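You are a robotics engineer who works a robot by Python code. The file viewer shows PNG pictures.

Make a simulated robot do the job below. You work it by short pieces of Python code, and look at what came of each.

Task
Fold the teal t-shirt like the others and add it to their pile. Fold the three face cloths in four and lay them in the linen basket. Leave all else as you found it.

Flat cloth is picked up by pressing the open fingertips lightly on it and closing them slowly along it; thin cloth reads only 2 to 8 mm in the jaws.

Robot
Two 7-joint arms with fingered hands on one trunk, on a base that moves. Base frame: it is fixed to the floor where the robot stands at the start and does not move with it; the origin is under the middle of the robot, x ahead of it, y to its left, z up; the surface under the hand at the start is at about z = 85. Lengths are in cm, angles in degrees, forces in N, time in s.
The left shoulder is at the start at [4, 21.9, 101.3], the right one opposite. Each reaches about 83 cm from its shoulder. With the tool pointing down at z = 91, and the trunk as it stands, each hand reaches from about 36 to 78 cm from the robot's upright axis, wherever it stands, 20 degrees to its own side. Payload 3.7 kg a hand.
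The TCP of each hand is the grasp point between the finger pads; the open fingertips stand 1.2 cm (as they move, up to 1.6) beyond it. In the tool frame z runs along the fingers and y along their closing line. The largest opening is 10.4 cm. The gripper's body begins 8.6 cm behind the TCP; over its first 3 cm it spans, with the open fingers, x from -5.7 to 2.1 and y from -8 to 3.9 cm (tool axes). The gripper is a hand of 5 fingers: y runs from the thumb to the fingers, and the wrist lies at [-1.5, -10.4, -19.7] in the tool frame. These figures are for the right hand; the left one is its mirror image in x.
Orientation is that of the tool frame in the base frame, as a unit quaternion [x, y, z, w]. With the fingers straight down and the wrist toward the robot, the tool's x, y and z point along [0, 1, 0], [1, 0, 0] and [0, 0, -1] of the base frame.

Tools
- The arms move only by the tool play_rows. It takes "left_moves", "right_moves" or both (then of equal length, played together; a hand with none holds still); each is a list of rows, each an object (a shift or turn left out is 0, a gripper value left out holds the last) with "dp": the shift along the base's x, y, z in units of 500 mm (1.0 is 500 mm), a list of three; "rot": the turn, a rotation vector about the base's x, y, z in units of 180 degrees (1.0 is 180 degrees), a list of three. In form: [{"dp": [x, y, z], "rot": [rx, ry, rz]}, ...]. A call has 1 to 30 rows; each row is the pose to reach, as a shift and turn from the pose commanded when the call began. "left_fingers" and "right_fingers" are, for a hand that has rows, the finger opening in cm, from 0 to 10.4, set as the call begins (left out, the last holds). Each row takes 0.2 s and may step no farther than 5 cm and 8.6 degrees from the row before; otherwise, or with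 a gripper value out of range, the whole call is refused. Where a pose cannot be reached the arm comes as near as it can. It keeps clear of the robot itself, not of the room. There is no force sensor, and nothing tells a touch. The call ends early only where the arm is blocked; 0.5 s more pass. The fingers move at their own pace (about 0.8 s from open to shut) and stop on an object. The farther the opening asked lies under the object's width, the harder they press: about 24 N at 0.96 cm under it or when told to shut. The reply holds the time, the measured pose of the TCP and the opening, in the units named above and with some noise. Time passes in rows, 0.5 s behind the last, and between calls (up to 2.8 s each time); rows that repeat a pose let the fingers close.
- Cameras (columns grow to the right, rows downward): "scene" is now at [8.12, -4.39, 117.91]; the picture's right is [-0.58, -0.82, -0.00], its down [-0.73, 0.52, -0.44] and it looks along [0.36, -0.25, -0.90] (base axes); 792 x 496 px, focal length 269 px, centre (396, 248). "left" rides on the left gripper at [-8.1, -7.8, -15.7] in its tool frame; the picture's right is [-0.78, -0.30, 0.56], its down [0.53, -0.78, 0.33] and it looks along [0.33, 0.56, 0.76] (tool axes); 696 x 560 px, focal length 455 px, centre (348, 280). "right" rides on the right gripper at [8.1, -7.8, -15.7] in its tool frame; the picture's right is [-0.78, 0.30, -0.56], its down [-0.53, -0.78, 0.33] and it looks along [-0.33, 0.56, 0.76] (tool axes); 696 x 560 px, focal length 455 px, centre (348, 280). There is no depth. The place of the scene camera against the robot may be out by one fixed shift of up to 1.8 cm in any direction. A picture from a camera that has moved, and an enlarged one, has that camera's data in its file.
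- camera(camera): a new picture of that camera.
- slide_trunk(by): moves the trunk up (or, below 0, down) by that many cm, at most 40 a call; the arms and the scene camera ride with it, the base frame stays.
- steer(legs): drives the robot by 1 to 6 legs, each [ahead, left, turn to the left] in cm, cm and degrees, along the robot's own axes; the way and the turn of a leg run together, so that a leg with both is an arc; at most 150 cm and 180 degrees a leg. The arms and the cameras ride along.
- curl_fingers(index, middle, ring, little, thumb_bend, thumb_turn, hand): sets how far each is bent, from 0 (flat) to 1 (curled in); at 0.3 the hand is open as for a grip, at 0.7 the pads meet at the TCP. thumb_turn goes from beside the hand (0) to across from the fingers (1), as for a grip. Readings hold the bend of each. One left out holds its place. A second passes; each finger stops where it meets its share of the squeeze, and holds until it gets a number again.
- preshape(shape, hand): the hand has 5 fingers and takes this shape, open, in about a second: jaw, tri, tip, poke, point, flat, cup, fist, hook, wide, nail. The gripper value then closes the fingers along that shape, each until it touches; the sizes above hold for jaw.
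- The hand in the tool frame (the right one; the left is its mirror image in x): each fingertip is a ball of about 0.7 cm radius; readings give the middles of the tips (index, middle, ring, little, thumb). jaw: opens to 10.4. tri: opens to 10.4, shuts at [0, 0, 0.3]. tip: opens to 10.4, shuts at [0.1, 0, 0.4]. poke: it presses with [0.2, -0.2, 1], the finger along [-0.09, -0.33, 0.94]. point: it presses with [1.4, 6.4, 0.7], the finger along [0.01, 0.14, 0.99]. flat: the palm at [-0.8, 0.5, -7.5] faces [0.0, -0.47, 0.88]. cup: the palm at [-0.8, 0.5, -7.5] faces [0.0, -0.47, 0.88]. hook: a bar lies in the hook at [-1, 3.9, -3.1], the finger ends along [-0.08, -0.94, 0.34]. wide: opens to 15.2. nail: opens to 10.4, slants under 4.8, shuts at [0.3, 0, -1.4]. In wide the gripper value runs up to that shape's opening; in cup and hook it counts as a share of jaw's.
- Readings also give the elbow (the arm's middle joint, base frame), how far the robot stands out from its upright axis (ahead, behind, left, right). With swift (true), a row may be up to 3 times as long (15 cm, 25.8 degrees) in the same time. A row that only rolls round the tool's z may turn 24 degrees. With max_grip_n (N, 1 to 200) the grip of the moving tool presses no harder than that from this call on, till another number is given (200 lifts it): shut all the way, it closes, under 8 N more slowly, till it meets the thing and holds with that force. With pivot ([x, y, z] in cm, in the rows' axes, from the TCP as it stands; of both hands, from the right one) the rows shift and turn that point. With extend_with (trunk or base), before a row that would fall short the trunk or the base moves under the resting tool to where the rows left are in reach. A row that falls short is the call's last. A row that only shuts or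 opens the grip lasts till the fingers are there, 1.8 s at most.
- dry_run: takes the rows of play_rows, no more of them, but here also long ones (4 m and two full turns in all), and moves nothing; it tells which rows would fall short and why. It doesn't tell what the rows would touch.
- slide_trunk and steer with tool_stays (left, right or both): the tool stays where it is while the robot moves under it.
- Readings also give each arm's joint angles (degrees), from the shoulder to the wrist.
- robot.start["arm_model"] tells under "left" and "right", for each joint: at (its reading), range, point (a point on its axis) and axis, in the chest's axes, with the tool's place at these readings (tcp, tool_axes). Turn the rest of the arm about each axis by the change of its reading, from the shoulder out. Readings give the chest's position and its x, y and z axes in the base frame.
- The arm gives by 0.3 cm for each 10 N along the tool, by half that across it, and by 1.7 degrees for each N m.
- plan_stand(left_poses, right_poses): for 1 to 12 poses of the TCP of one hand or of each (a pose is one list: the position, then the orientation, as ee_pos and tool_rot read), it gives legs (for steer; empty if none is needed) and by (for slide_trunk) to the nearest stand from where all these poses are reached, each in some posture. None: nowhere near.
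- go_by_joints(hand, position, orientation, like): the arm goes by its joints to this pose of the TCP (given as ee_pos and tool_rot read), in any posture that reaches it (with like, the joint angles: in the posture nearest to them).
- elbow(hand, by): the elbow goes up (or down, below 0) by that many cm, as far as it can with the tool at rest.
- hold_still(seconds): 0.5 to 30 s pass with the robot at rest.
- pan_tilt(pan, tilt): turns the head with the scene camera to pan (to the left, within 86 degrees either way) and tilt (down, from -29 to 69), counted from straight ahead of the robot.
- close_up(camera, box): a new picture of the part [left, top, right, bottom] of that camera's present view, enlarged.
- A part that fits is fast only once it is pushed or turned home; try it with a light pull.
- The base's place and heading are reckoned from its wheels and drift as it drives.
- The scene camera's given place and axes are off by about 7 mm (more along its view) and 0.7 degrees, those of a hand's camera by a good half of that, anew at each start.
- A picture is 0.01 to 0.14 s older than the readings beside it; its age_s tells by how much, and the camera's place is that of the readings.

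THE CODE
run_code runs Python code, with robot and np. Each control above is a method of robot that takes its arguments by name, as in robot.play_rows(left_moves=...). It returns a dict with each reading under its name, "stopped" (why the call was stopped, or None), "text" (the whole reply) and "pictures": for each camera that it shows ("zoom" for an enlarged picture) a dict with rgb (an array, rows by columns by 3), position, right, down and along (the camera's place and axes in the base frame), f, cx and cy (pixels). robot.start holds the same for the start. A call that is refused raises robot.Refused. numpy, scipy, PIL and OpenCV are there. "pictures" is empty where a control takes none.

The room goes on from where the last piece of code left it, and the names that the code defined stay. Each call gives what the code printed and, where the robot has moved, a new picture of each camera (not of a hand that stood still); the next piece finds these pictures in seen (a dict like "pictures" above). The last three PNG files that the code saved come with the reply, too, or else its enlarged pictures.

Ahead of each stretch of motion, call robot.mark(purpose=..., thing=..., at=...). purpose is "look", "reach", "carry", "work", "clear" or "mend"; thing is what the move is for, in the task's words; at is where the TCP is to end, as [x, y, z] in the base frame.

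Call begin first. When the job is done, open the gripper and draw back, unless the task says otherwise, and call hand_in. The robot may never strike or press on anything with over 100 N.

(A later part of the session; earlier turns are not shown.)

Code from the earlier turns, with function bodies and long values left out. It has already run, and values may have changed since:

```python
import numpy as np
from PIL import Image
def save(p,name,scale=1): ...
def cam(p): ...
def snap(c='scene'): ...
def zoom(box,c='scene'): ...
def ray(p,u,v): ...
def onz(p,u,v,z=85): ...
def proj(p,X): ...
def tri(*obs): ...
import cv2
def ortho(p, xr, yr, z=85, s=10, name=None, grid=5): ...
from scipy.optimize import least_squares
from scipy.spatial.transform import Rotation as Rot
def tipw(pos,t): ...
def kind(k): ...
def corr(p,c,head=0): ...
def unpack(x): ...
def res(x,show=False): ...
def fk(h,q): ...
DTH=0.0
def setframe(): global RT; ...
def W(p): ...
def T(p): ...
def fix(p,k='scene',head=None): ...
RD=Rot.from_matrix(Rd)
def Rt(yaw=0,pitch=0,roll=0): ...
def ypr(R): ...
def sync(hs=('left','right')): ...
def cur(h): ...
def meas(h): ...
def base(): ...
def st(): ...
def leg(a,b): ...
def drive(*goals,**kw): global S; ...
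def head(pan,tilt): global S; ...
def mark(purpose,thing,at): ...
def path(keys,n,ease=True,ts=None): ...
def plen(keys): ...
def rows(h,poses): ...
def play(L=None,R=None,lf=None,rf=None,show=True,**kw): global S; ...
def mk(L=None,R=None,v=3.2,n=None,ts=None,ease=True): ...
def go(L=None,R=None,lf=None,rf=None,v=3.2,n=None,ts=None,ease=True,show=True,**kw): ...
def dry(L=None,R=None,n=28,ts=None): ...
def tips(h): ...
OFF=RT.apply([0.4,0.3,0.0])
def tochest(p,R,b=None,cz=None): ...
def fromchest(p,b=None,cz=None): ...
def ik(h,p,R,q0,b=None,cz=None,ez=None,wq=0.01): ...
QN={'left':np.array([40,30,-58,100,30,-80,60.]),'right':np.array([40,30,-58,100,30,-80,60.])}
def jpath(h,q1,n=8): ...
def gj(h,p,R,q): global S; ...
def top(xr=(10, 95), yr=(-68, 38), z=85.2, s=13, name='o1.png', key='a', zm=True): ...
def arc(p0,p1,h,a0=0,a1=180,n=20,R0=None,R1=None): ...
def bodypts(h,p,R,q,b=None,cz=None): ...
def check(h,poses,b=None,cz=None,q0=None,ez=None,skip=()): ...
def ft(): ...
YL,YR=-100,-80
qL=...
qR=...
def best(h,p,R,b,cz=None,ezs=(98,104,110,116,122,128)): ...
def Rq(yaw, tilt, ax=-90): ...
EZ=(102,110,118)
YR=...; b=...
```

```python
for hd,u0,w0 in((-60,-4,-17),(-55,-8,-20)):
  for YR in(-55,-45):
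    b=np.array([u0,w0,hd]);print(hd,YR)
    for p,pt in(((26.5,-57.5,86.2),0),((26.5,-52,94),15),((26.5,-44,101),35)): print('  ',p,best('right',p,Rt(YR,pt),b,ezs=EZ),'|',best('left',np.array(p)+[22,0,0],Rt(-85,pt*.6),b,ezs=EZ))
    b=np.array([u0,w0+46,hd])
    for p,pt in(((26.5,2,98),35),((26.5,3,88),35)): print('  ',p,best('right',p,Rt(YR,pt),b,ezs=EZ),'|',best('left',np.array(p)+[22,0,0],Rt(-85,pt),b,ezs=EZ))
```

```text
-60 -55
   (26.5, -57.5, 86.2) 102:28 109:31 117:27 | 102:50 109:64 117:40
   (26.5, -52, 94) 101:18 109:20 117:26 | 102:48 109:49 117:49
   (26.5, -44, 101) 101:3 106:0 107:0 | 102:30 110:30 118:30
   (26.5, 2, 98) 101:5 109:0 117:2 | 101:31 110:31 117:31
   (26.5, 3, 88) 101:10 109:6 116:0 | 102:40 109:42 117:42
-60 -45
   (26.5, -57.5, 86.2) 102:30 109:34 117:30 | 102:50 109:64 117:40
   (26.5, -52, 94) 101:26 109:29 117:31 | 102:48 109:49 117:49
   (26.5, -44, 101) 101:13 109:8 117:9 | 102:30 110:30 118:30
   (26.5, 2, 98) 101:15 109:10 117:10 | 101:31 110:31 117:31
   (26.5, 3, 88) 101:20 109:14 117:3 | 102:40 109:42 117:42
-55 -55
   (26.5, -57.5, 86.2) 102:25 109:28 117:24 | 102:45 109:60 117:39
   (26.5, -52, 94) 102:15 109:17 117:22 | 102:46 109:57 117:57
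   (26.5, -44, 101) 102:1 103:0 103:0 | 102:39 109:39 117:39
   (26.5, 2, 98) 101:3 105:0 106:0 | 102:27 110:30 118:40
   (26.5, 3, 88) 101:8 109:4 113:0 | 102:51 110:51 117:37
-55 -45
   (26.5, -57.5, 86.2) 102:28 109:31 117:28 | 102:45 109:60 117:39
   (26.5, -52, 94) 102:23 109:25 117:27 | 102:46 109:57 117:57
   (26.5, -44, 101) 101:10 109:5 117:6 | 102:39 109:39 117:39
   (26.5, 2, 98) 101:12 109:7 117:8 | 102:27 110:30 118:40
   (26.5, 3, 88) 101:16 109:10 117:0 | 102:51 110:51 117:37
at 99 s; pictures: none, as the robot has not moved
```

```python
YL,YR=-84,-42
mark('reach','teal t-shirt, hem corners',[27.3,-58,86.3])
head(12,56)
drive((-4,-17,-62))
qL=check('left',[((46,-45,93),Rt(-75,5)),((47.5,-53,90),Rt(YL,5)),((48,-57.6,86.2),Rt(YL))])
qR=check('right',[((20,-60,92),Rt(-50,0)),((27.3,-58,86.2),Rt(YR))])
top(xr=(15,75))
```

```text
[[-0.22, 18.63, -62.1]]
t 103.1 stopped None base [ -3.8 -17.5 -63.5] chest z 122.33
  left [ 32.84 -42.79  92.99] cmd [ 32.84 -42.79  92.99] [-63.5   4.    0. ] gap 2.99 elbow [ 45.  -7. 107.] q [25.5, 58.5, -43.7, 138.6, 24.4, -82.8, 62.3]
  right [  2.02 -68.73  91.96] cmd [  2.02 -68.73  91.96] [-63.6  -5.1  -0.1] gap 6.91 elbow [-29. -54. 102.] q [37.3, 35.3, -40.6, 112.7, 29.8, -92.0, 45.4]
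left [ 46 -45  93] [-75.   5.  -0.] q [27, 72, -38, 116, 51, -51, 32] err 0.0 lim 28 el [47, -4, 113] (np.float64(8.7), 'palm', 'shelf')
left [ 47.5 -53.   90. ] [-84.   5.   0.] q [38, 56, -44, 95, 58, -51, 8] err 0.0 lim 49 el [46, -11, 108] (np.float64(5.5), 'palm', 'shelf')
left [ 48.  -57.6  86.2] [-84.  -0.   0.] q [46, 44, -48, 78, 58, -54, 2] err 0.0 lim 61 el [44, -18, 107] (np.float64(3.0), 'fing', 'bottle')
right [ 20 -60  92] [-50.  -0.   0.] q [46, 11, -58, 101, 18, -90, 48] err 0.0 lim 25 el [-15, -54, 101] (np.float64(14.4), 'thumbbase', 'table')
right [ 27.3 -58.   86.2] [-42.  -0.   0.] q [46, 2, -63, 83, 16, -75, 44] err 0.0 lim 25 el [-10, -51, 101] (np.float64(6.5), 'fing', 'washer')
at 103 s; pictures: scene, right, left, o1.png
```

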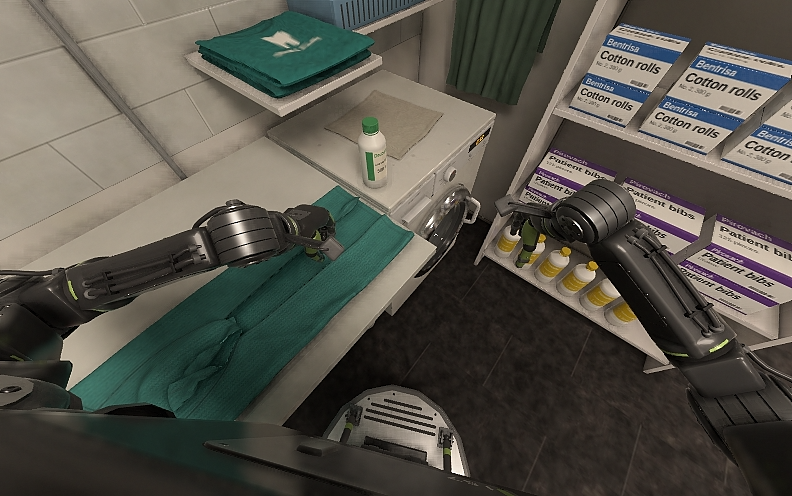

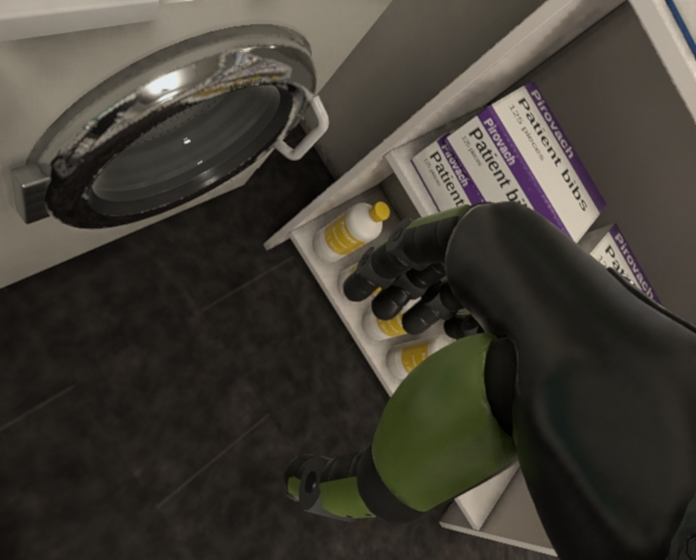

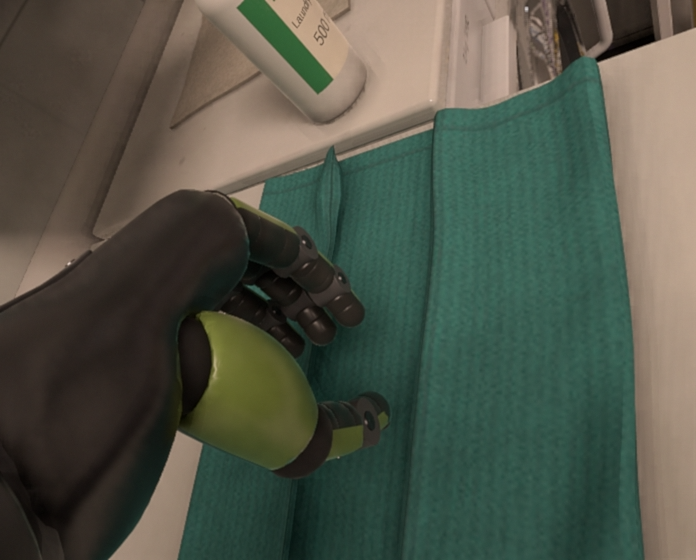

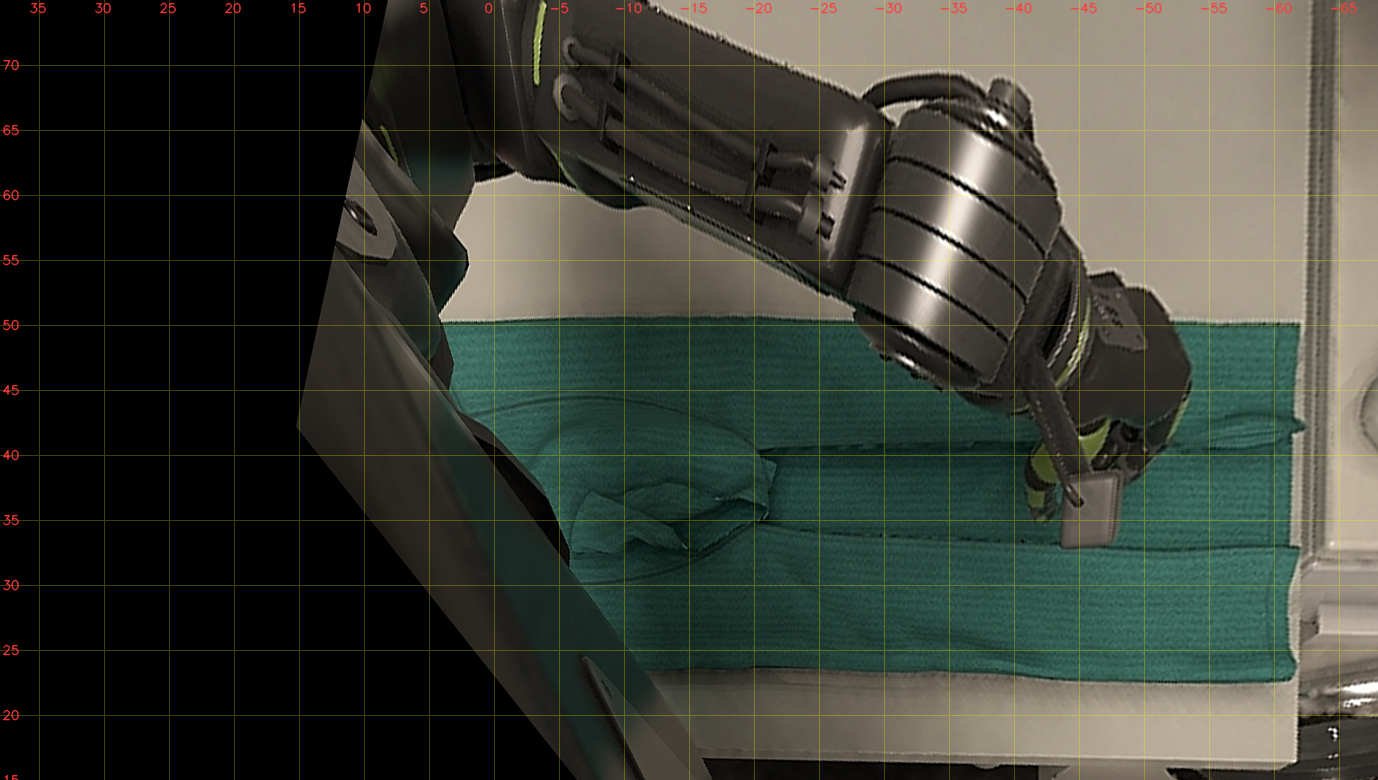

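```python
from scipy.ndimage import map_coordinates, gaussian_filter
def lines_for(c):
    Ls=[((87.45,-60,85),(87.45,32,85)),((19,-61.75,85),(86,-61.75,85)) if c[1]>-61.7 else ((19,-61.75,82.9),(33,-61.75,82.9)),((19,33.3,85),(86,33.3,85)),
        ((18.25,-61,82.9),(18.25,33,82.9)) if c[0]<18 else ((18.25,-61,85),(18.25,33,85)),
        ((54.1,-54,108.05),(54.1,-84,108.05)) if c[0]<54 else None,
        ((55,-53.35,108.05),(91,-53.35,108.05)) if c[1]>-53.3 else ((55,-53.35,109.6),(91,-53.35,109.6)),
        ((70.6,-90,108.3),(70.6,-135,108.3)) if False else None]
    return [l for l in Ls if l]
def locate(p=None,apply=True,name=None,rng=(9,4,2.5)):
    global OFF,DTH
    p=snap() if p is None else p;q=fix(p);c=q['position']
    g=gaussian_filter(np.asarray(p['rgb']).astype(float).mean(2),0.7);x=np.zeros(3);piv=np.array([50,-30,0.])
    def tf(X,x): return Rot.from_euler('z',x[2],degrees=True).apply(X-piv)+piv+[x[0],x[1],0]
    def pr(X):
        d=X-c;a=d@q['along'];return np.stack([q['cx']+q['f']*(d@q['right'])/a,q['cy']+q['f']*(d@q['down'])/a],1),a
    X=[];Dn=[];ID=[]
    for i,(a,b_) in enumerate(lines_for(c)):
        a=np.array(a,float);b_=np.array(b_,float);n=int(np.linalg.norm(b_-a)/1.0)
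        for s in np.linspace(0,1,n): X.append(a+(b_-a)*s);Dn.append((b_-a)/np.linalg.norm(b_-a));ID.append(i)
    X=np.array(X);Dn=np.array(Dn);ID=np.array(ID);rgb=np.asarray(p['rgb']).astype(float)
    for r_ in rng:
        uv,a=pr(tf(X,x));uv2,_=pr(tf(X+Dn*.5,x));t=uv2-uv;t/=np.linalg.norm(t,axis=1)[:,None];nn=np.stack([-t[:,1],t[:,0]],1)
        ok=(a>5)&(uv[:,0]>10)&(uv[:,0]<782)&(uv[:,1]>10)&(uv[:,1]<486)
        ss=np.arange(-r_,r_+.01,.25);prof=0
        for k in(-3,-1.5,0,1.5,3):
            pts=uv[:,None]+nn[:,None]*ss[None,:,None]+t[:,None]*k-0.5
            prof=prof+map_coordinates(g,[pts[...,1],pts[...,0]],order=1,mode='nearest')/5
        gr=np.abs(np.gradient(prof,axis=1))*4;j=gr.argmax(1);ok&=(gr.max(1)>2.5)&(j>0)&(j<len(ss)-1)
        tg=uv+nn*ss[j][:,None]
        f=lambda x:np.r_[((pr(tf(X,x))[0]-tg)*nn).sum(1)[ok],x*0.3]
        x=least_squares(f,x,loss='cauchy',f_scale=0.6).x
    e=f(x)[:-3];print('shift',np.round(x,2),'inliers',[(int(i),int((np.abs(e[ID[ok]==i])<0.8).sum()),round(float(np.median(e[ID[ok]==i])),2)) for i in np.unique(ID[ok])])
    if name:
        im=np.ascontiguousarray(cv2.resize(np.asarray(p['rgb']).astype(np.uint8),None,fx=2,fy=2,interpolation=cv2.INTER_CUBIC))
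        for (u,v),a_ in zip(*pr(tf(X,x))):
            if a_>5 and abs(u)<2000 and abs(v)<2000: cv2.circle(im,(int(u*2),int(v*2)),1,(255,0,0),-1)
        Image.fromarray(im).save(name)
    if apply:
        OFF=W(tf(np.zeros((1,3)),x)[0]);DTH+=x[2];setframe();print('base now',np.round(base(),1))
locate(name='loc.png')
top(xr=(15,75))
ortho(fix(snap('left'),'left'),(15,60),(-75,-30),z=85.4,s=20,name='o2.png');
```

```text
shift [-1.01 -0.43 -1.62] inliers [(0, 63, -0.5), (1, 41, -0.3), (3, 18, 0.97), (4, 30, 0.05), (5, 36, 0.26)]
base now [ -3.2 -18.6 -61.9]
at 103 s; pictures: loc.png, o1.png, o2.png
```

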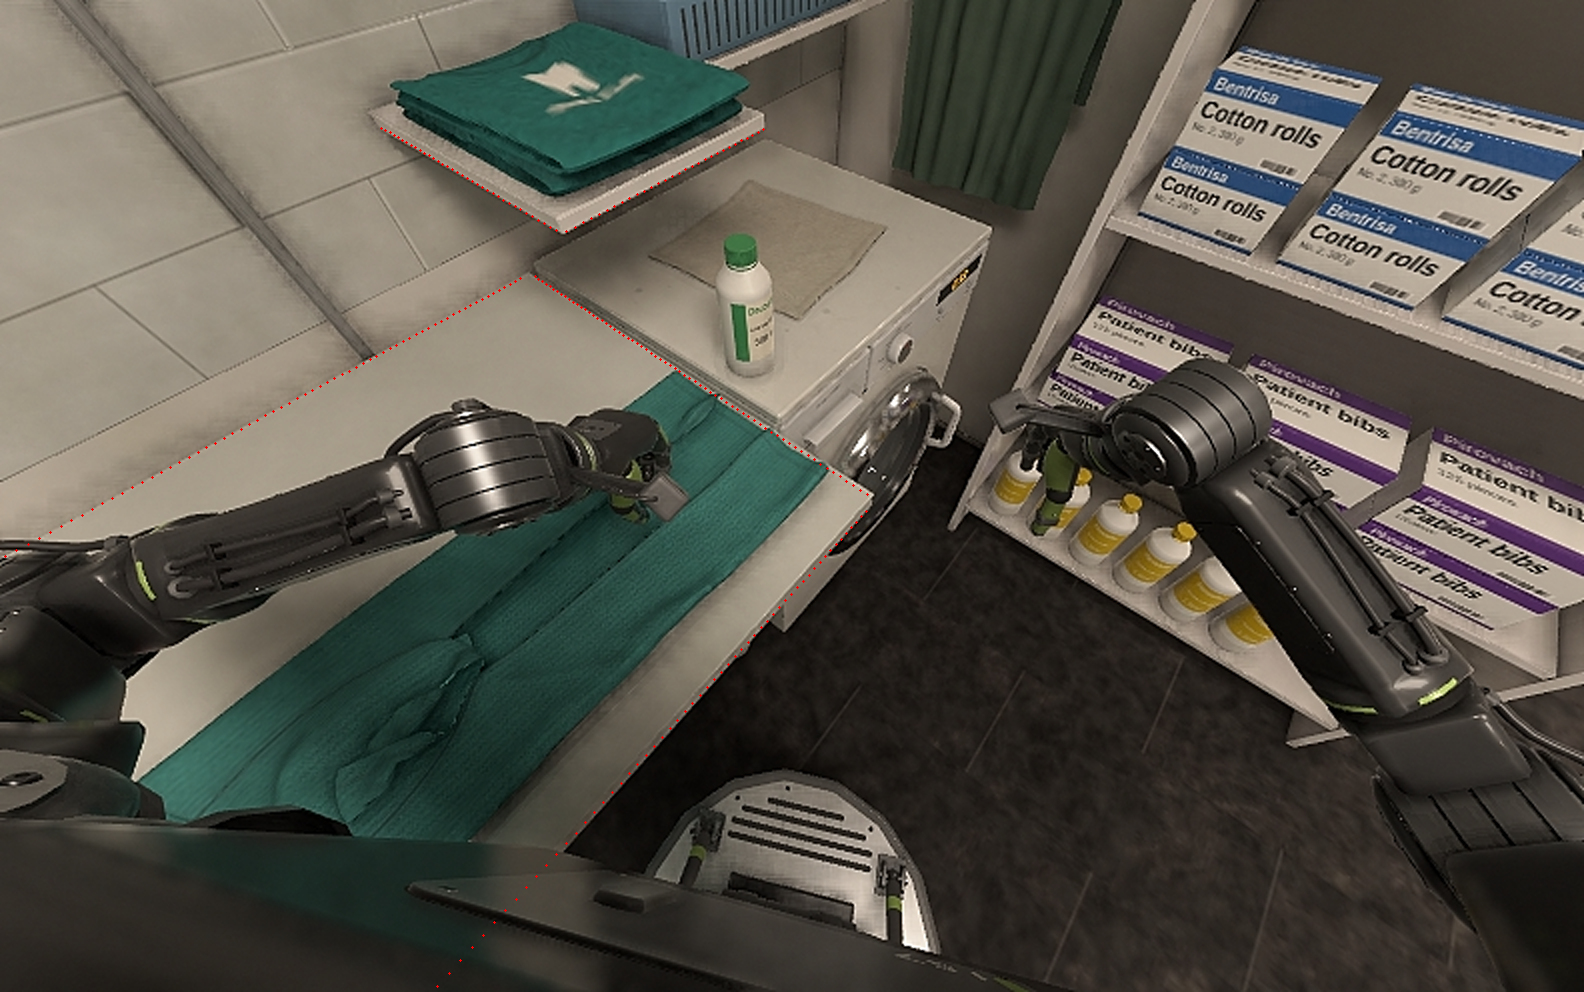

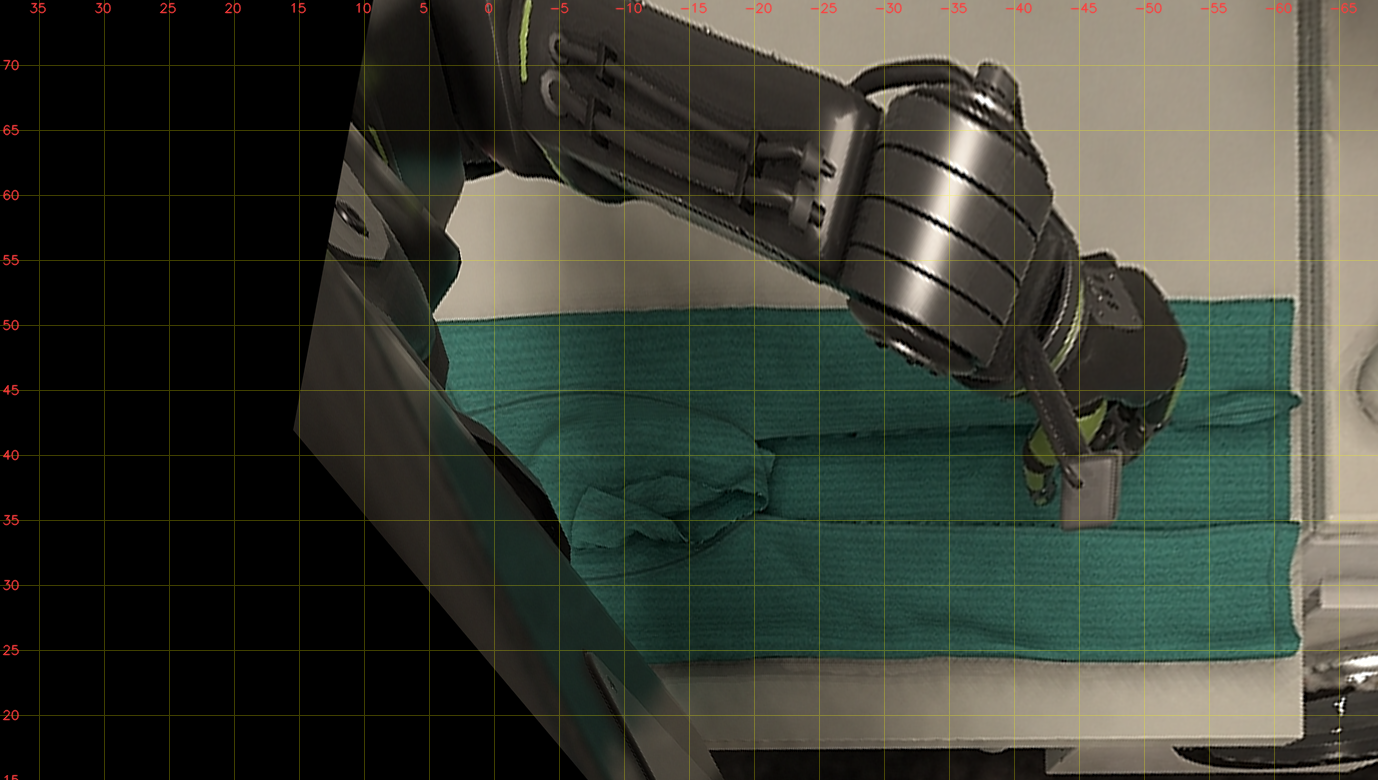

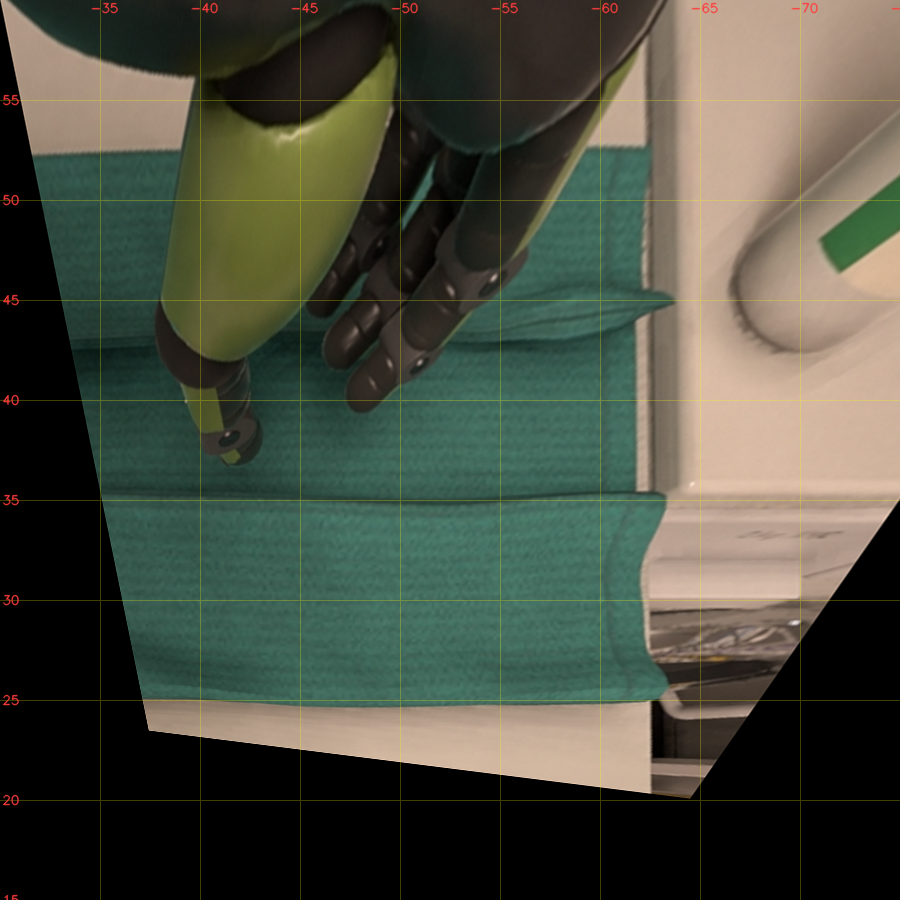

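```python
p=zoom([280,190,360,270]);im=np.ascontiguousarray(np.asarray(p['rgb']).astype(np.uint8))
p2=zoom([490,210,560,280]);im2=np.ascontiguousarray(np.asarray(p2['rgb']).astype(np.uint8))
for hd,col in((None,(255,0,0)),(0,(0,120,255))):
    for pp,ii,h in((p,im,'left'),(p2,im2,'right')):
        q=fix(pp,head=hd)
        for t in tips(h):
            u,v=proj(q,t);cv2.circle(ii,(int(u),int(v)),int(0.7*q['f']/((t-q['position'])@q['along'])),col,1)
Image.fromarray(np.vstack([im,im2])).save('z1.png')
```

```text
at 103 s; pictures: z1.png
```

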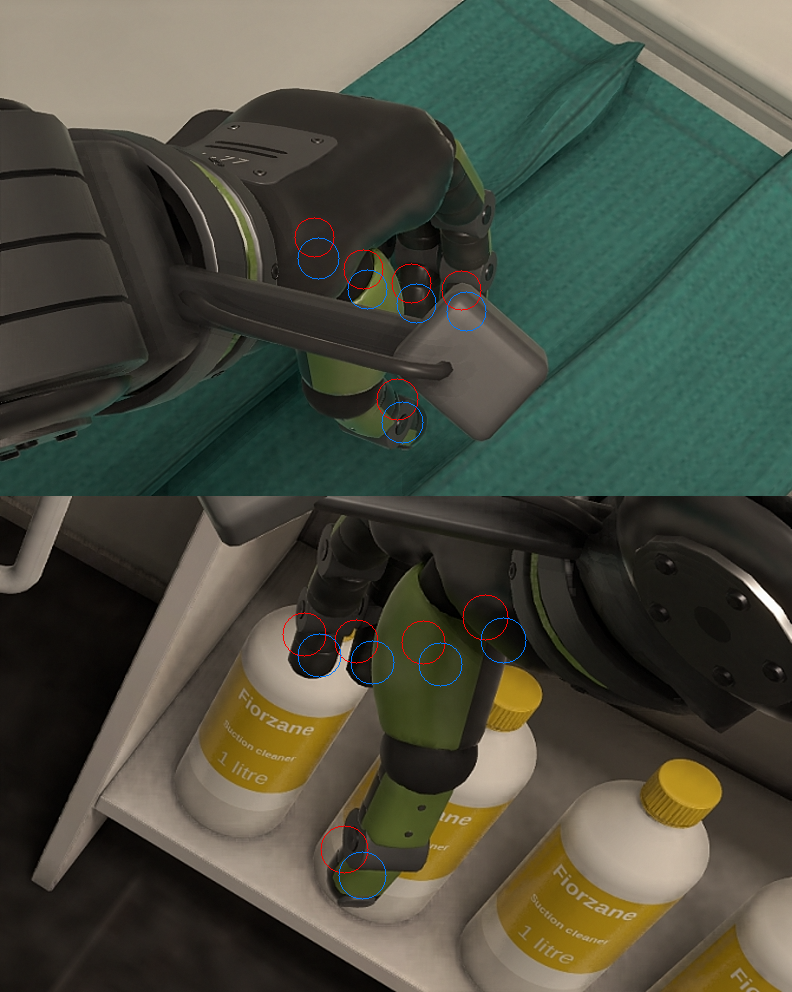

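```python
_fix=fix
def fix(p,k='scene',head=0): return _fix(p,k,head)
locate()
go(L=[((44,-48,92),Rt(-75,5)),((47.8,-55,89.5),Rt(YL,3)),((48.3,-57.5,87.8),Rt(YL))],R=[((18,-61,92),Rt(-50,0)),((26.3,-58.5,90),Rt(YR)),((27.5,-58,87.9),Rt(YR))],lf=3.8,rf=3.8,v=2.8)
ft()
for c in('left','right'):
    ortho(fix(snap(c),c),(15,60),(-75,-40),z=85.5,s=20,name='o_%s.png'%c)
```

```text
shift [ 0.75 -0.48  0.02] inliers [(0, 63, -0.54), (1, 42, -0.25), (3, 17, 0.9), (4, 30, 0.03), (5, 36, 0.26)]
base now [ -3.9 -18.1 -61.9]
t 106.5 stopped None base [ -3.9 -18.1 -61.9] chest z 122.25
  left [ 48.23 -57.59  87.93] cmd [ 48.3 -57.5  87.8] [-84.3  -0.1  -0.2] gap 3.77 elbow [ 44. -18. 107.] q [47.8, 43.4, -47.8, 78.8, 58.5, -56.3, 1.3]
  right [ 27.72 -58.02  87.85] cmd [ 27.5 -58.   87.9] [-42.3  -0.1  -0.2] gap 3.87 elbow [-10. -52. 101.] q [45.4, 1.5, -60.1, 86.3, 15.3, -80.0, 43.0]
   left 3.77 [[-0.56, 2.58, 0.35], [1.14, 2.63, 0.32], [0.0, -2.72, 0.3]] [[47.93, -60.21, 87.58], [49.62, -60.09, 87.6], [47.95, -54.88, 87.64]]
   right 3.87 [[0.56, 2.56, 0.42], [-1.13, 2.57, 0.41], [-0.04, -2.67, 0.26]] [[29.99, -59.33, 87.42], [28.87, -60.58, 87.44], [25.72, -56.25, 87.6]]
at 107 s; pictures: scene, right, left, o_left.png, o_right.png
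```

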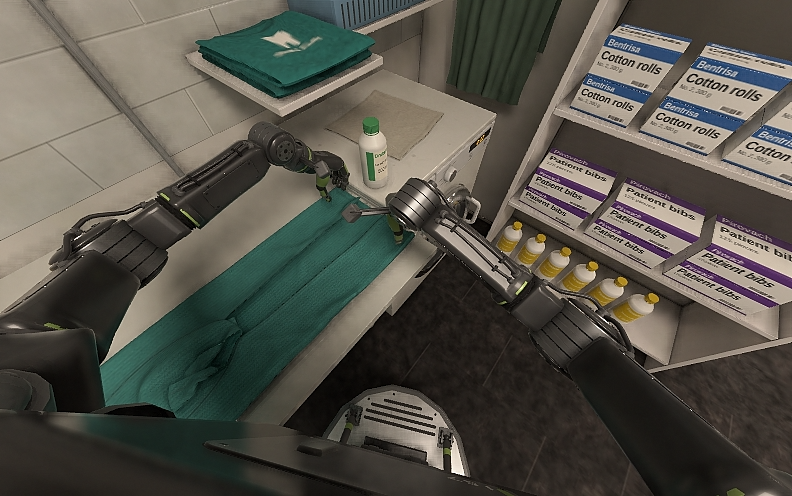

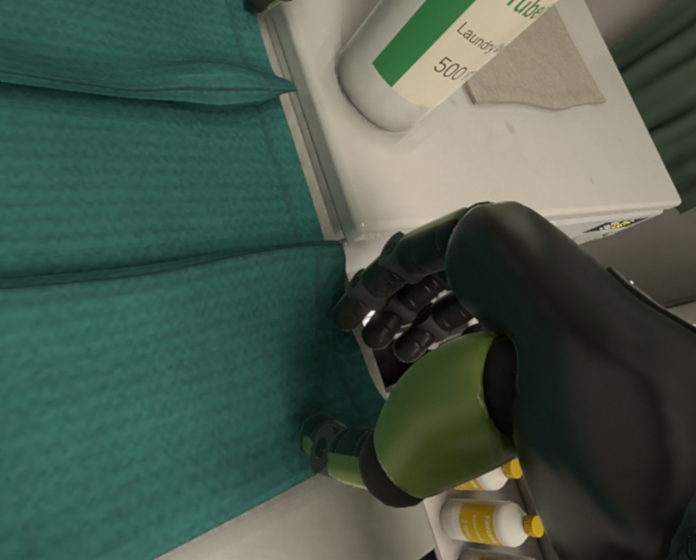

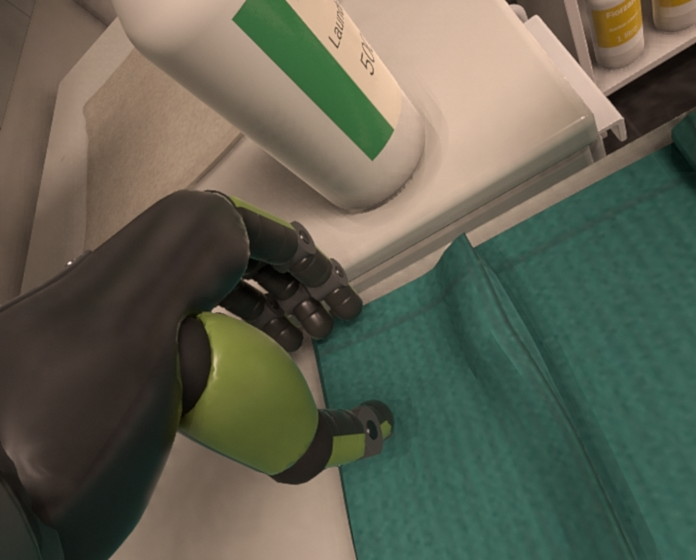

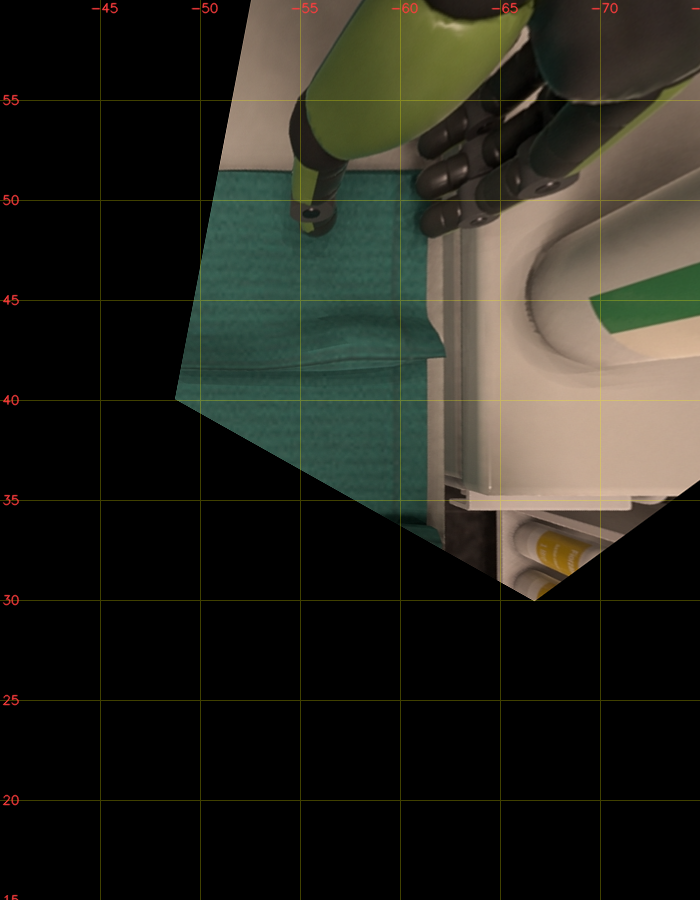

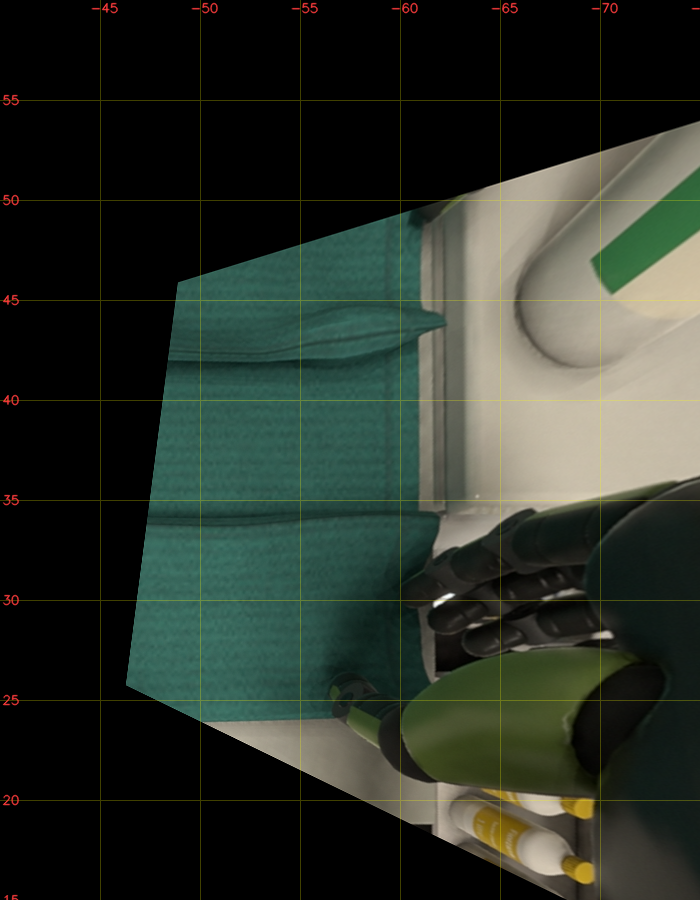

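```python
def fwd(yaw): return np.array([np.cos(np.radians(yaw)),np.sin(np.radians(yaw)),0])
pL=np.array([48.6,-57.7,86.1]);pR=np.array([27.4,-58.0,86.2])
go(L=[pL],R=[pR],n=3);ft()
go(L=[pL-1.4*fwd(YL)],R=[pR-1.4*fwd(YR)],n=7,lf=0,rf=0,max_grip_n=7.5,ease=False)
ft()
```

```text
t 107.6 stopped None base [ -3.9 -18.1 -61.9] chest z 122.38
  left [ 48.57 -57.71  86.53] cmd [ 48.6 -57.7  86.1] [-84.1   0.2  -0.3] gap 3.84 elbow [ 44. -19. 107.] q [47.0, 42.4, -47.9, 76.2, 58.6, -54.1, -0.5]
  right [ 27.54 -57.97  86.6 ] cmd [ 27.4 -58.   86.2] [-42.3   0.3  -0.2] gap 3.91 elbow [-10. -51. 101.] q [44.0, 1.9, -60.7, 85.3, 14.1, -77.6, 43.2]
   left 3.84 [[-0.6, 2.53, 0.42], [1.1, 2.51, 0.32], [0.0, -2.72, 0.3]] [[48.23, -60.29, 86.12], [49.92, -60.09, 86.21], [48.3, -55.0, 86.22]]
   right 3.91 [[0.56, 2.56, 0.42], [-1.13, 2.57, 0.41], [-0.04, -2.67, 0.26]] [[29.81, -59.28, 86.19], [28.68, -60.54, 86.21], [25.54, -56.21, 86.33]]
t 109.5 stopped None base [ -3.9 -18.1 -61.9] chest z 122.37
  left [ 48.55 -56.62  86.71] cmd [ 48.45 -56.31  86.1 ] [-84.1   0.3  -0.2] gap 0.14 elbow [ 45. -17. 107.] q [45.3, 44.7, -47.3, 79.4, 58.8, -54.1, 0.6]
  right [ 26.59 -57.12  86.65] cmd [ 26.36 -57.06  86.2 ] [-42.    0.2  -0.1] gap 0.0 elbow [-11. -51.  99.] q [42.6, 3.1, -60.9, 89.1, 13.4, -79.3, 44.1]
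   left 0.14 [[-0.56, 0.81, 0.42], [1.11, 0.64, 0.54], [0.01, -1.36, 0.33]] [[48.07, -57.49, 86.3], [49.72, -57.15, 86.17], [48.42, -55.27, 86.37]]
   right 0.0 [[0.58, 0.41, 0.38], [-1.16, 0.62, 0.47], [0.02, -1.16, 0.43]] [[27.28, -56.96, 86.27], [26.27, -58.4, 86.18], [25.74, -56.33, 86.22]]
at 110 s; pictures: scene, right, left
```

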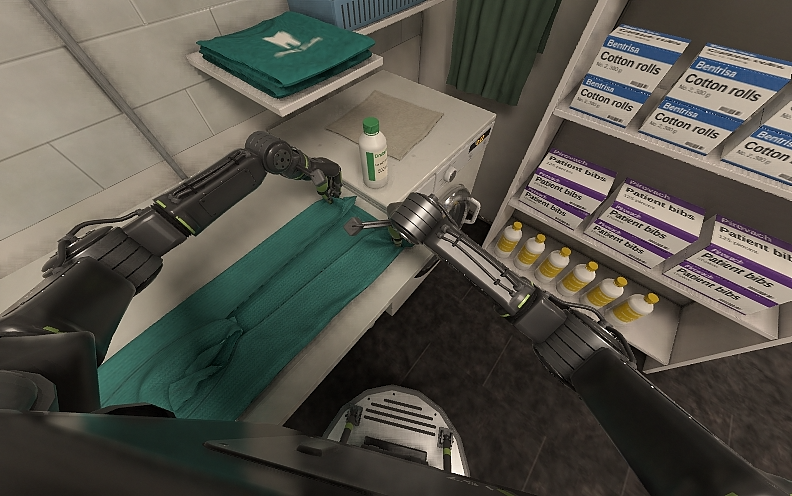

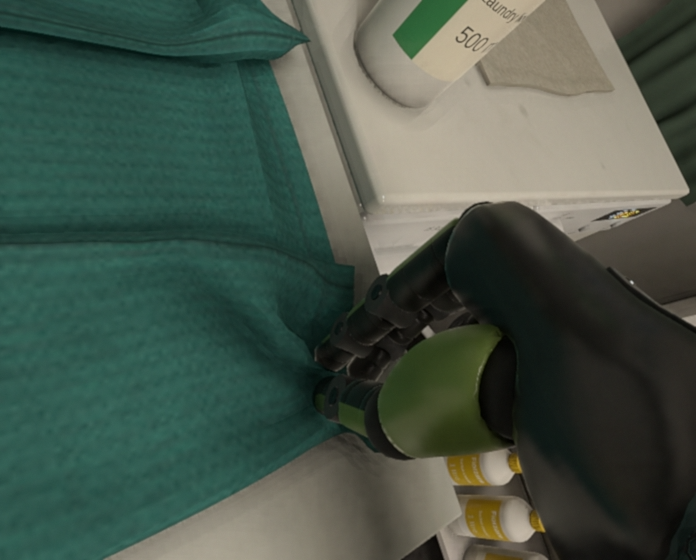

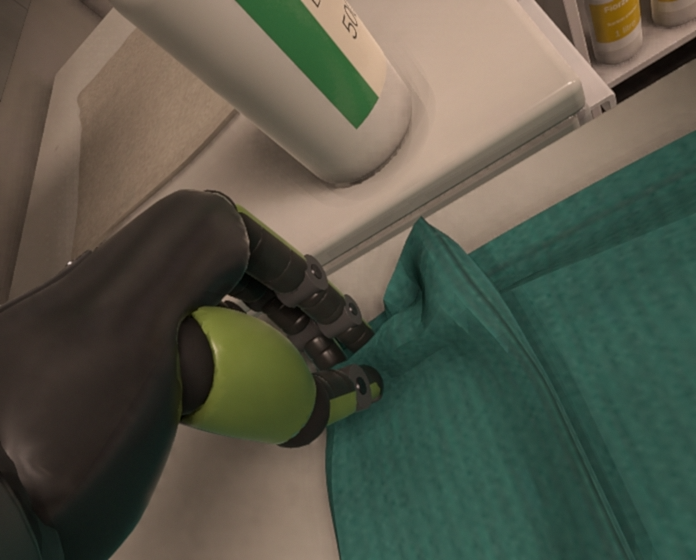

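```python
mark('work','teal t-shirt, fold in half',[26.5,0,88])
Lk=[((48.5,-53,90),Rt(YL,4)),((48.6,-47.5,96),Rt(YL,12)),((48.6,-42,101),Rt(YL,22))]
Rk=[((26.4,-53.6,90),Rt(YR,6)),((26.3,-48,96),Rt(YR-3,20)),((26.3,-42.5,101),Rt(YR-5,33))]
check('left',Lk);check('right',Rk);dry(L=Lk,R=Rk,n=12)
go(L=Lk,R=Rk,v=2.0,max_grip_n=10)
```

```text
left [ 48.5 -53.   90. ] [-84.   4.   0.] q [41, 54, -44, 92, 60, -52, 5] err 0.0 lim 52 el [46, -12, 108] (np.float64(5.1), 'palm', 'shelf')
left [ 48.6 -47.5  96. ] [-84.  12.   0.] q [33, 72, -39, 108, 66, -41, 10] err 0.0 lim 36 el [47, -4, 114] (np.float64(5.4), 'palm', 'shelf')
left [ 48.6 -42.  101. ] [-84.  22.  -0.] q [30, 95, -47, 119, 70, -15, 17] err 0.0 lim 25 el [46, 3, 124] (np.float64(8.9), 'fing', 'shelf')
right [ 26.4 -53.6  90. ] [-42.   6.   0.] q [41, 3, -63, 99, 7, -84, 49] err 0.0 lim 26 el [-11, -51, 99] (np.float64(11.7), 'thumbbase', 'table')
right [ 26.3 -48.   96. ] [-45.  20.   0.] q [38, 0, -71, 113, -12, -93, 57] err 0.0 lim 22 el [-10, -49, 98] (np.float64(15.9), 'thumbbase', 'table')
right [ 26.3 -42.5 101. ] [-47.  33.   0.] q [38, -6, -82, 118, -29, -102, 61] err 0.0 lim 13 el [-7, -46, 98] (np.float64(18.8), 'thumbbase', 'table')
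every row is in reach
left fingertips at the last pose, as now bent (base frame): [[54.3, -35.2, 100.8], [56.1, -34.7, 100.8], [57.4, -33.6, 101.0], [58.8, -32.9, 102.2], [54.4, -33.4, 100.2]]
right fingertips at the last pose, as now bent (base frame): [[33.6, -37.5, 100.9], [32.6, -39.0, 101.0], [30.9, -39.8, 100.9], [29.5, -40.5, 102.2], [32.1, -37.2, 100.1]]
t 112.8 stopped None base [ -3.9 -18.1 -61.9] chest z 122.21
  left [ 48.69 -42.25 101.03] cmd [ 48.6 -42.  101. ] [-83.8  22.   -0. ] gap 0.0 elbow [ 46.   3. 124.] q [21.5, 94.8, -38.4, 118.9, 67.6, -15.0, 20.3]
  right [ 26.29 -42.4  100.97] cmd [ 26.3 -42.5 101. ] [-47.   32.8  -0.2] gap 0.0 elbow [ -7. -50. 101.] q [46.2, -5.3, -86.5, 118.5, -22.7, -105.9, 68.6]
at 113 s; pictures: scene, right, left
```

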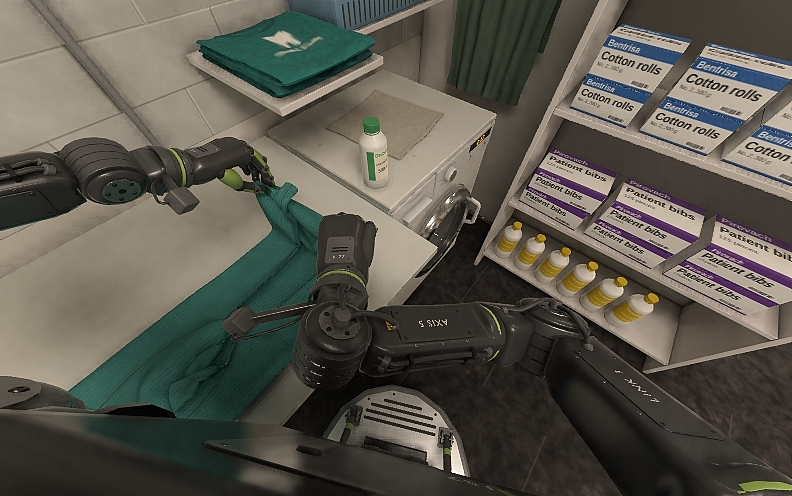

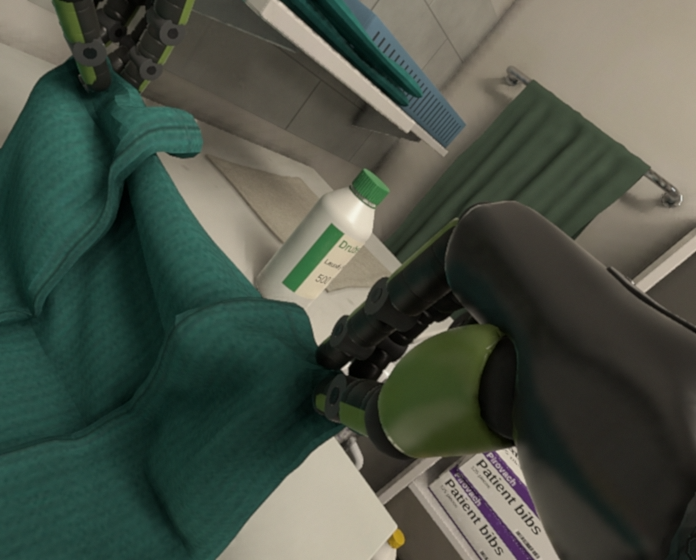

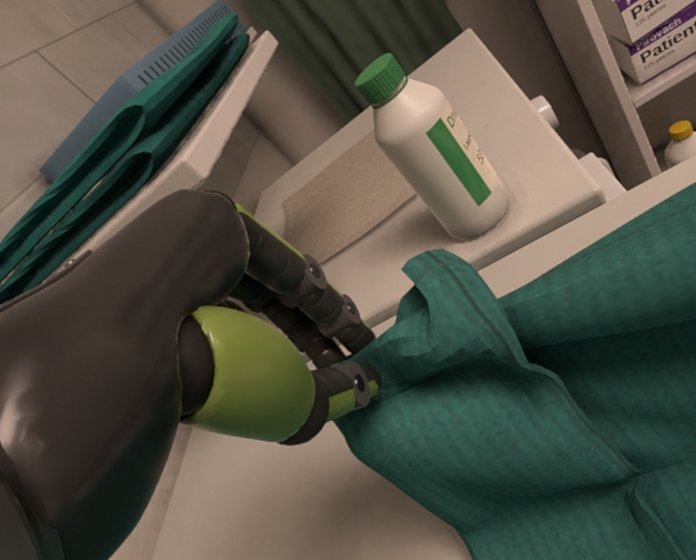

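```python
b=base()+[0,36,0]
check('right',[((26.3,-6.5,101),Rt(-47,33)),((26.3,-2,95),Rt(-44,30)),((26.3,0,88.8),Rt(-42,30))],b)
check('left',[((48.6,-6,101),Rt(-84,22)),((48.6,-2,95),Rt(-84,25)),((48.6,0,88.8),Rt(-84,30))],b)
drive(b)
locate()
top(xr=(15,75))
```

```text
right [ 26.3  -6.5 101. ] [-47.  33.   0.] q [46, -6, -87, 118, -23, -106, 69] err 0.0 lim 9 el [-6, -14, 101] (np.float64(18.8), 'thumbbase', 'table')
right [26.3 -2.  95. ] [-44.  30.   0.] q [40, -7, -94, 113, -26, -102, 74] err 0.0 lim 13 el [-7, -11, 98] (np.float64(13.3), 'thumbbase', 'table')
right [26.3  0.  88.8] [-42.  30.   0.] q [36, -5, -101, 106, -30, -96, 81] err 0.0 lim 18 el [-8, -10, 97] (np.float64(7.1), 'thumbbase', 'table')
left [ 48.6  -6.  101. ] [-84.  22.  -0.] q [21, 96, -39, 119, 69, -14, 19] err 0.0 lim 25 el [46, 39, 124] (np.float64(20.6), 'thumbbase', 'table')
left [48.6 -2.  95. ] [-84.  25.   0.] q [7, 100, -45, 118, 102, 10, -18] err 0.0 lim 26 el [45, 39, 127] (np.float64(14.1), 'thumbbase', 'table')
left [48.6  0.  88.8] [-84.  30.   0.] q [1, 93, -50, 111, 83, 24, -9] err 0.0 lim 33 el [46, 39, 122] (np.float64(7.1), 'thumbbase', 'table')
[[-31.76, 16.96, 0.0]]
t 116.1 stopped None base [ -4.4  18.1 -62.1] chest z 122.26
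  left [ 48.35  -5.85 101.05] cmd [ 48.35  -5.85 101.05] [-83.5  22.   -0.1] gap 0.0 elbow [ 45.  39. 124.] q [21.5, 94.8, -38.3, 118.9, 67.8, -15.1, 20.0]
  right [ 25.89  -6.17 100.99] cmd [ 25.89  -6.17 100.99] [-46.7  32.9  -0.2] gap 0.0 elbow [ -7. -13. 101.] q [46.1, -5.3, -86.5, 118.5, -22.7, -105.9, 68.5]
shift [-0.25 -0.22  0.37] inliers [(0, 47, -0.51), (1, 67, -0.5), (2, 44, 0.28), (3, 54, 0.01), (4, 30, -0.24), (5, 36, -0.24)]
base now [ -3.9  18.7 -62.5]
at 117 s; pictures: scene, right, left, o1.png
```

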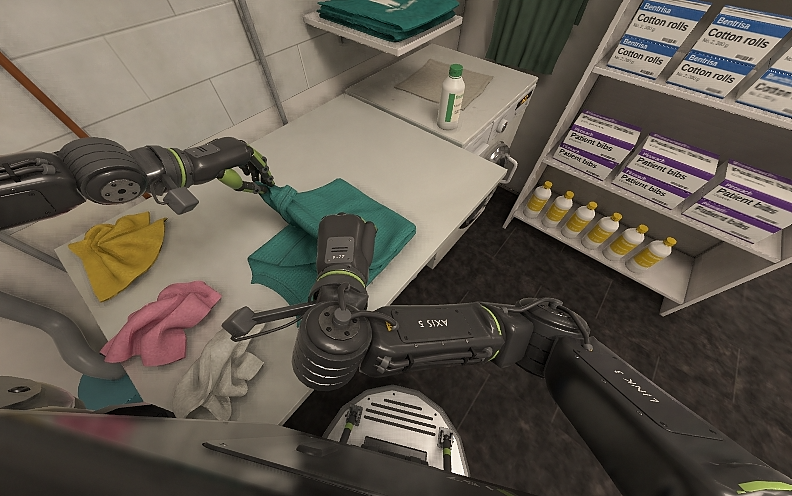

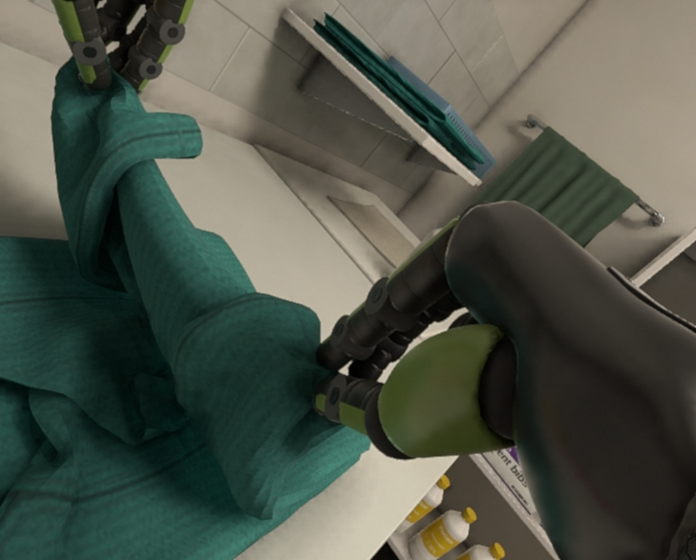

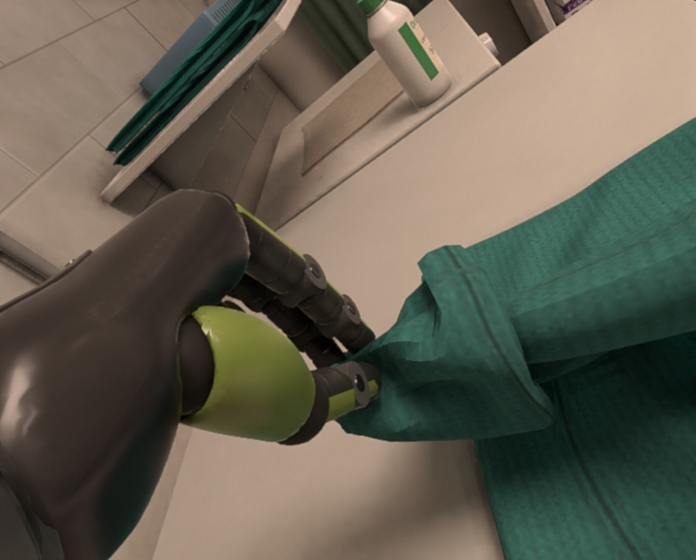

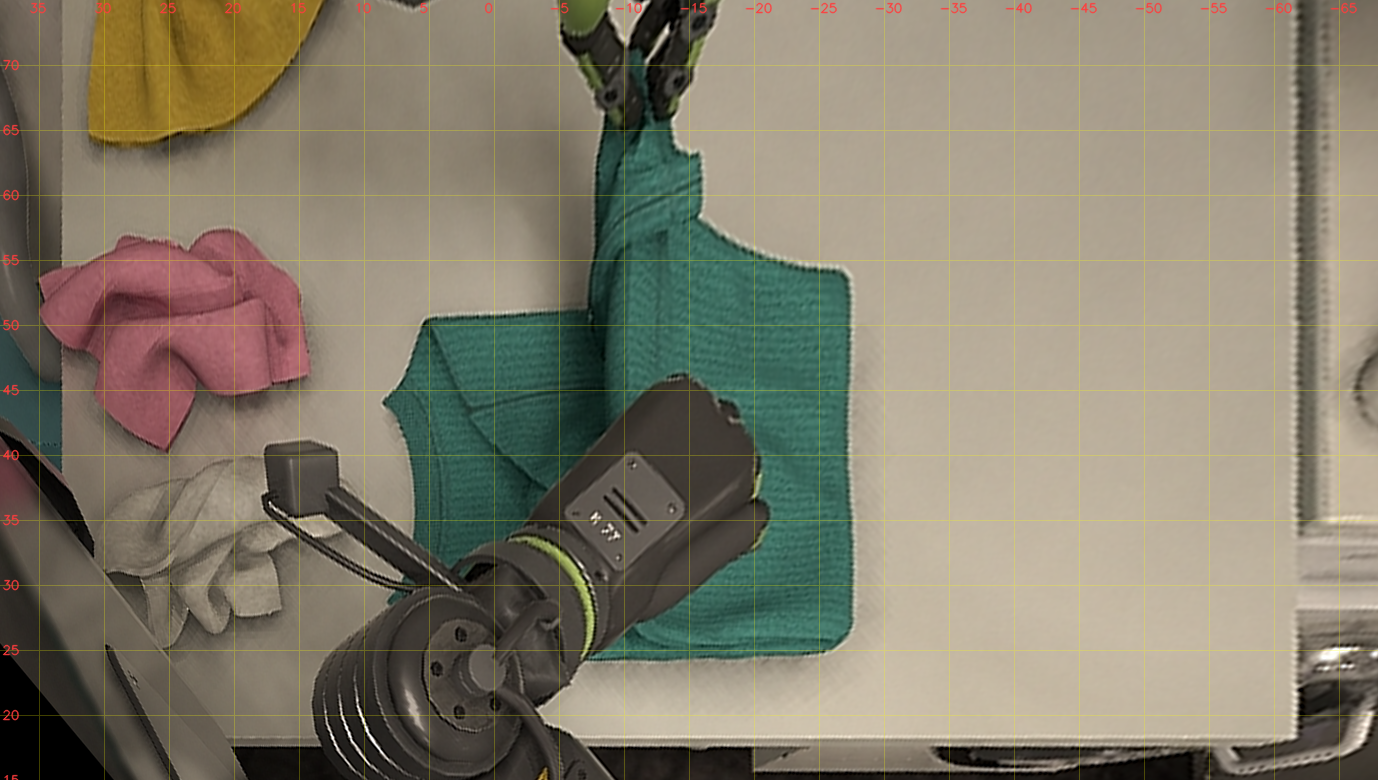

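```python
print(cur('left')[0],cur('right')[0])
Lk=[((48.3,-2.2,95.5),Rt(-84,22)),((48.0,0.2,88.8),Rt(-84,27))]
Rk=[((26.4,-2.6,95.5),Rt(-44,31)),((26.4,-0.2,88.8),Rt(-42,28))]
go(L=Lk,R=Rk,v=1.8)
top(xr=(15,75))
```

```text
[ 48.75665074  -5.62302513 101.05      ] [ 26.29913517  -5.8046694  100.99      ]
t 121.8 stopped None base [ -3.9  18.7 -62.5] chest z 122.25
  left [4.800e+01 7.000e-02 8.887e+01] cmd [48.   0.2 88.8] [-83.9  27.   -0.3] gap 0.0 elbow [ 46.  39. 122.] q [21.8, 92.6, -68.0, 113.3, -88.2, -17.7, 162.8]
  right [26.14 -0.32 88.78] cmd [26.4 -0.2 88.8] [-41.9  28.1  -0.2] gap 0.0 elbow [-11.  -7.  94.] q [27.7, -2.7, -91.6, 108.0, -34.4, -89.5, 70.5]
at 122 s; pictures: scene, right, left, o1.png
```

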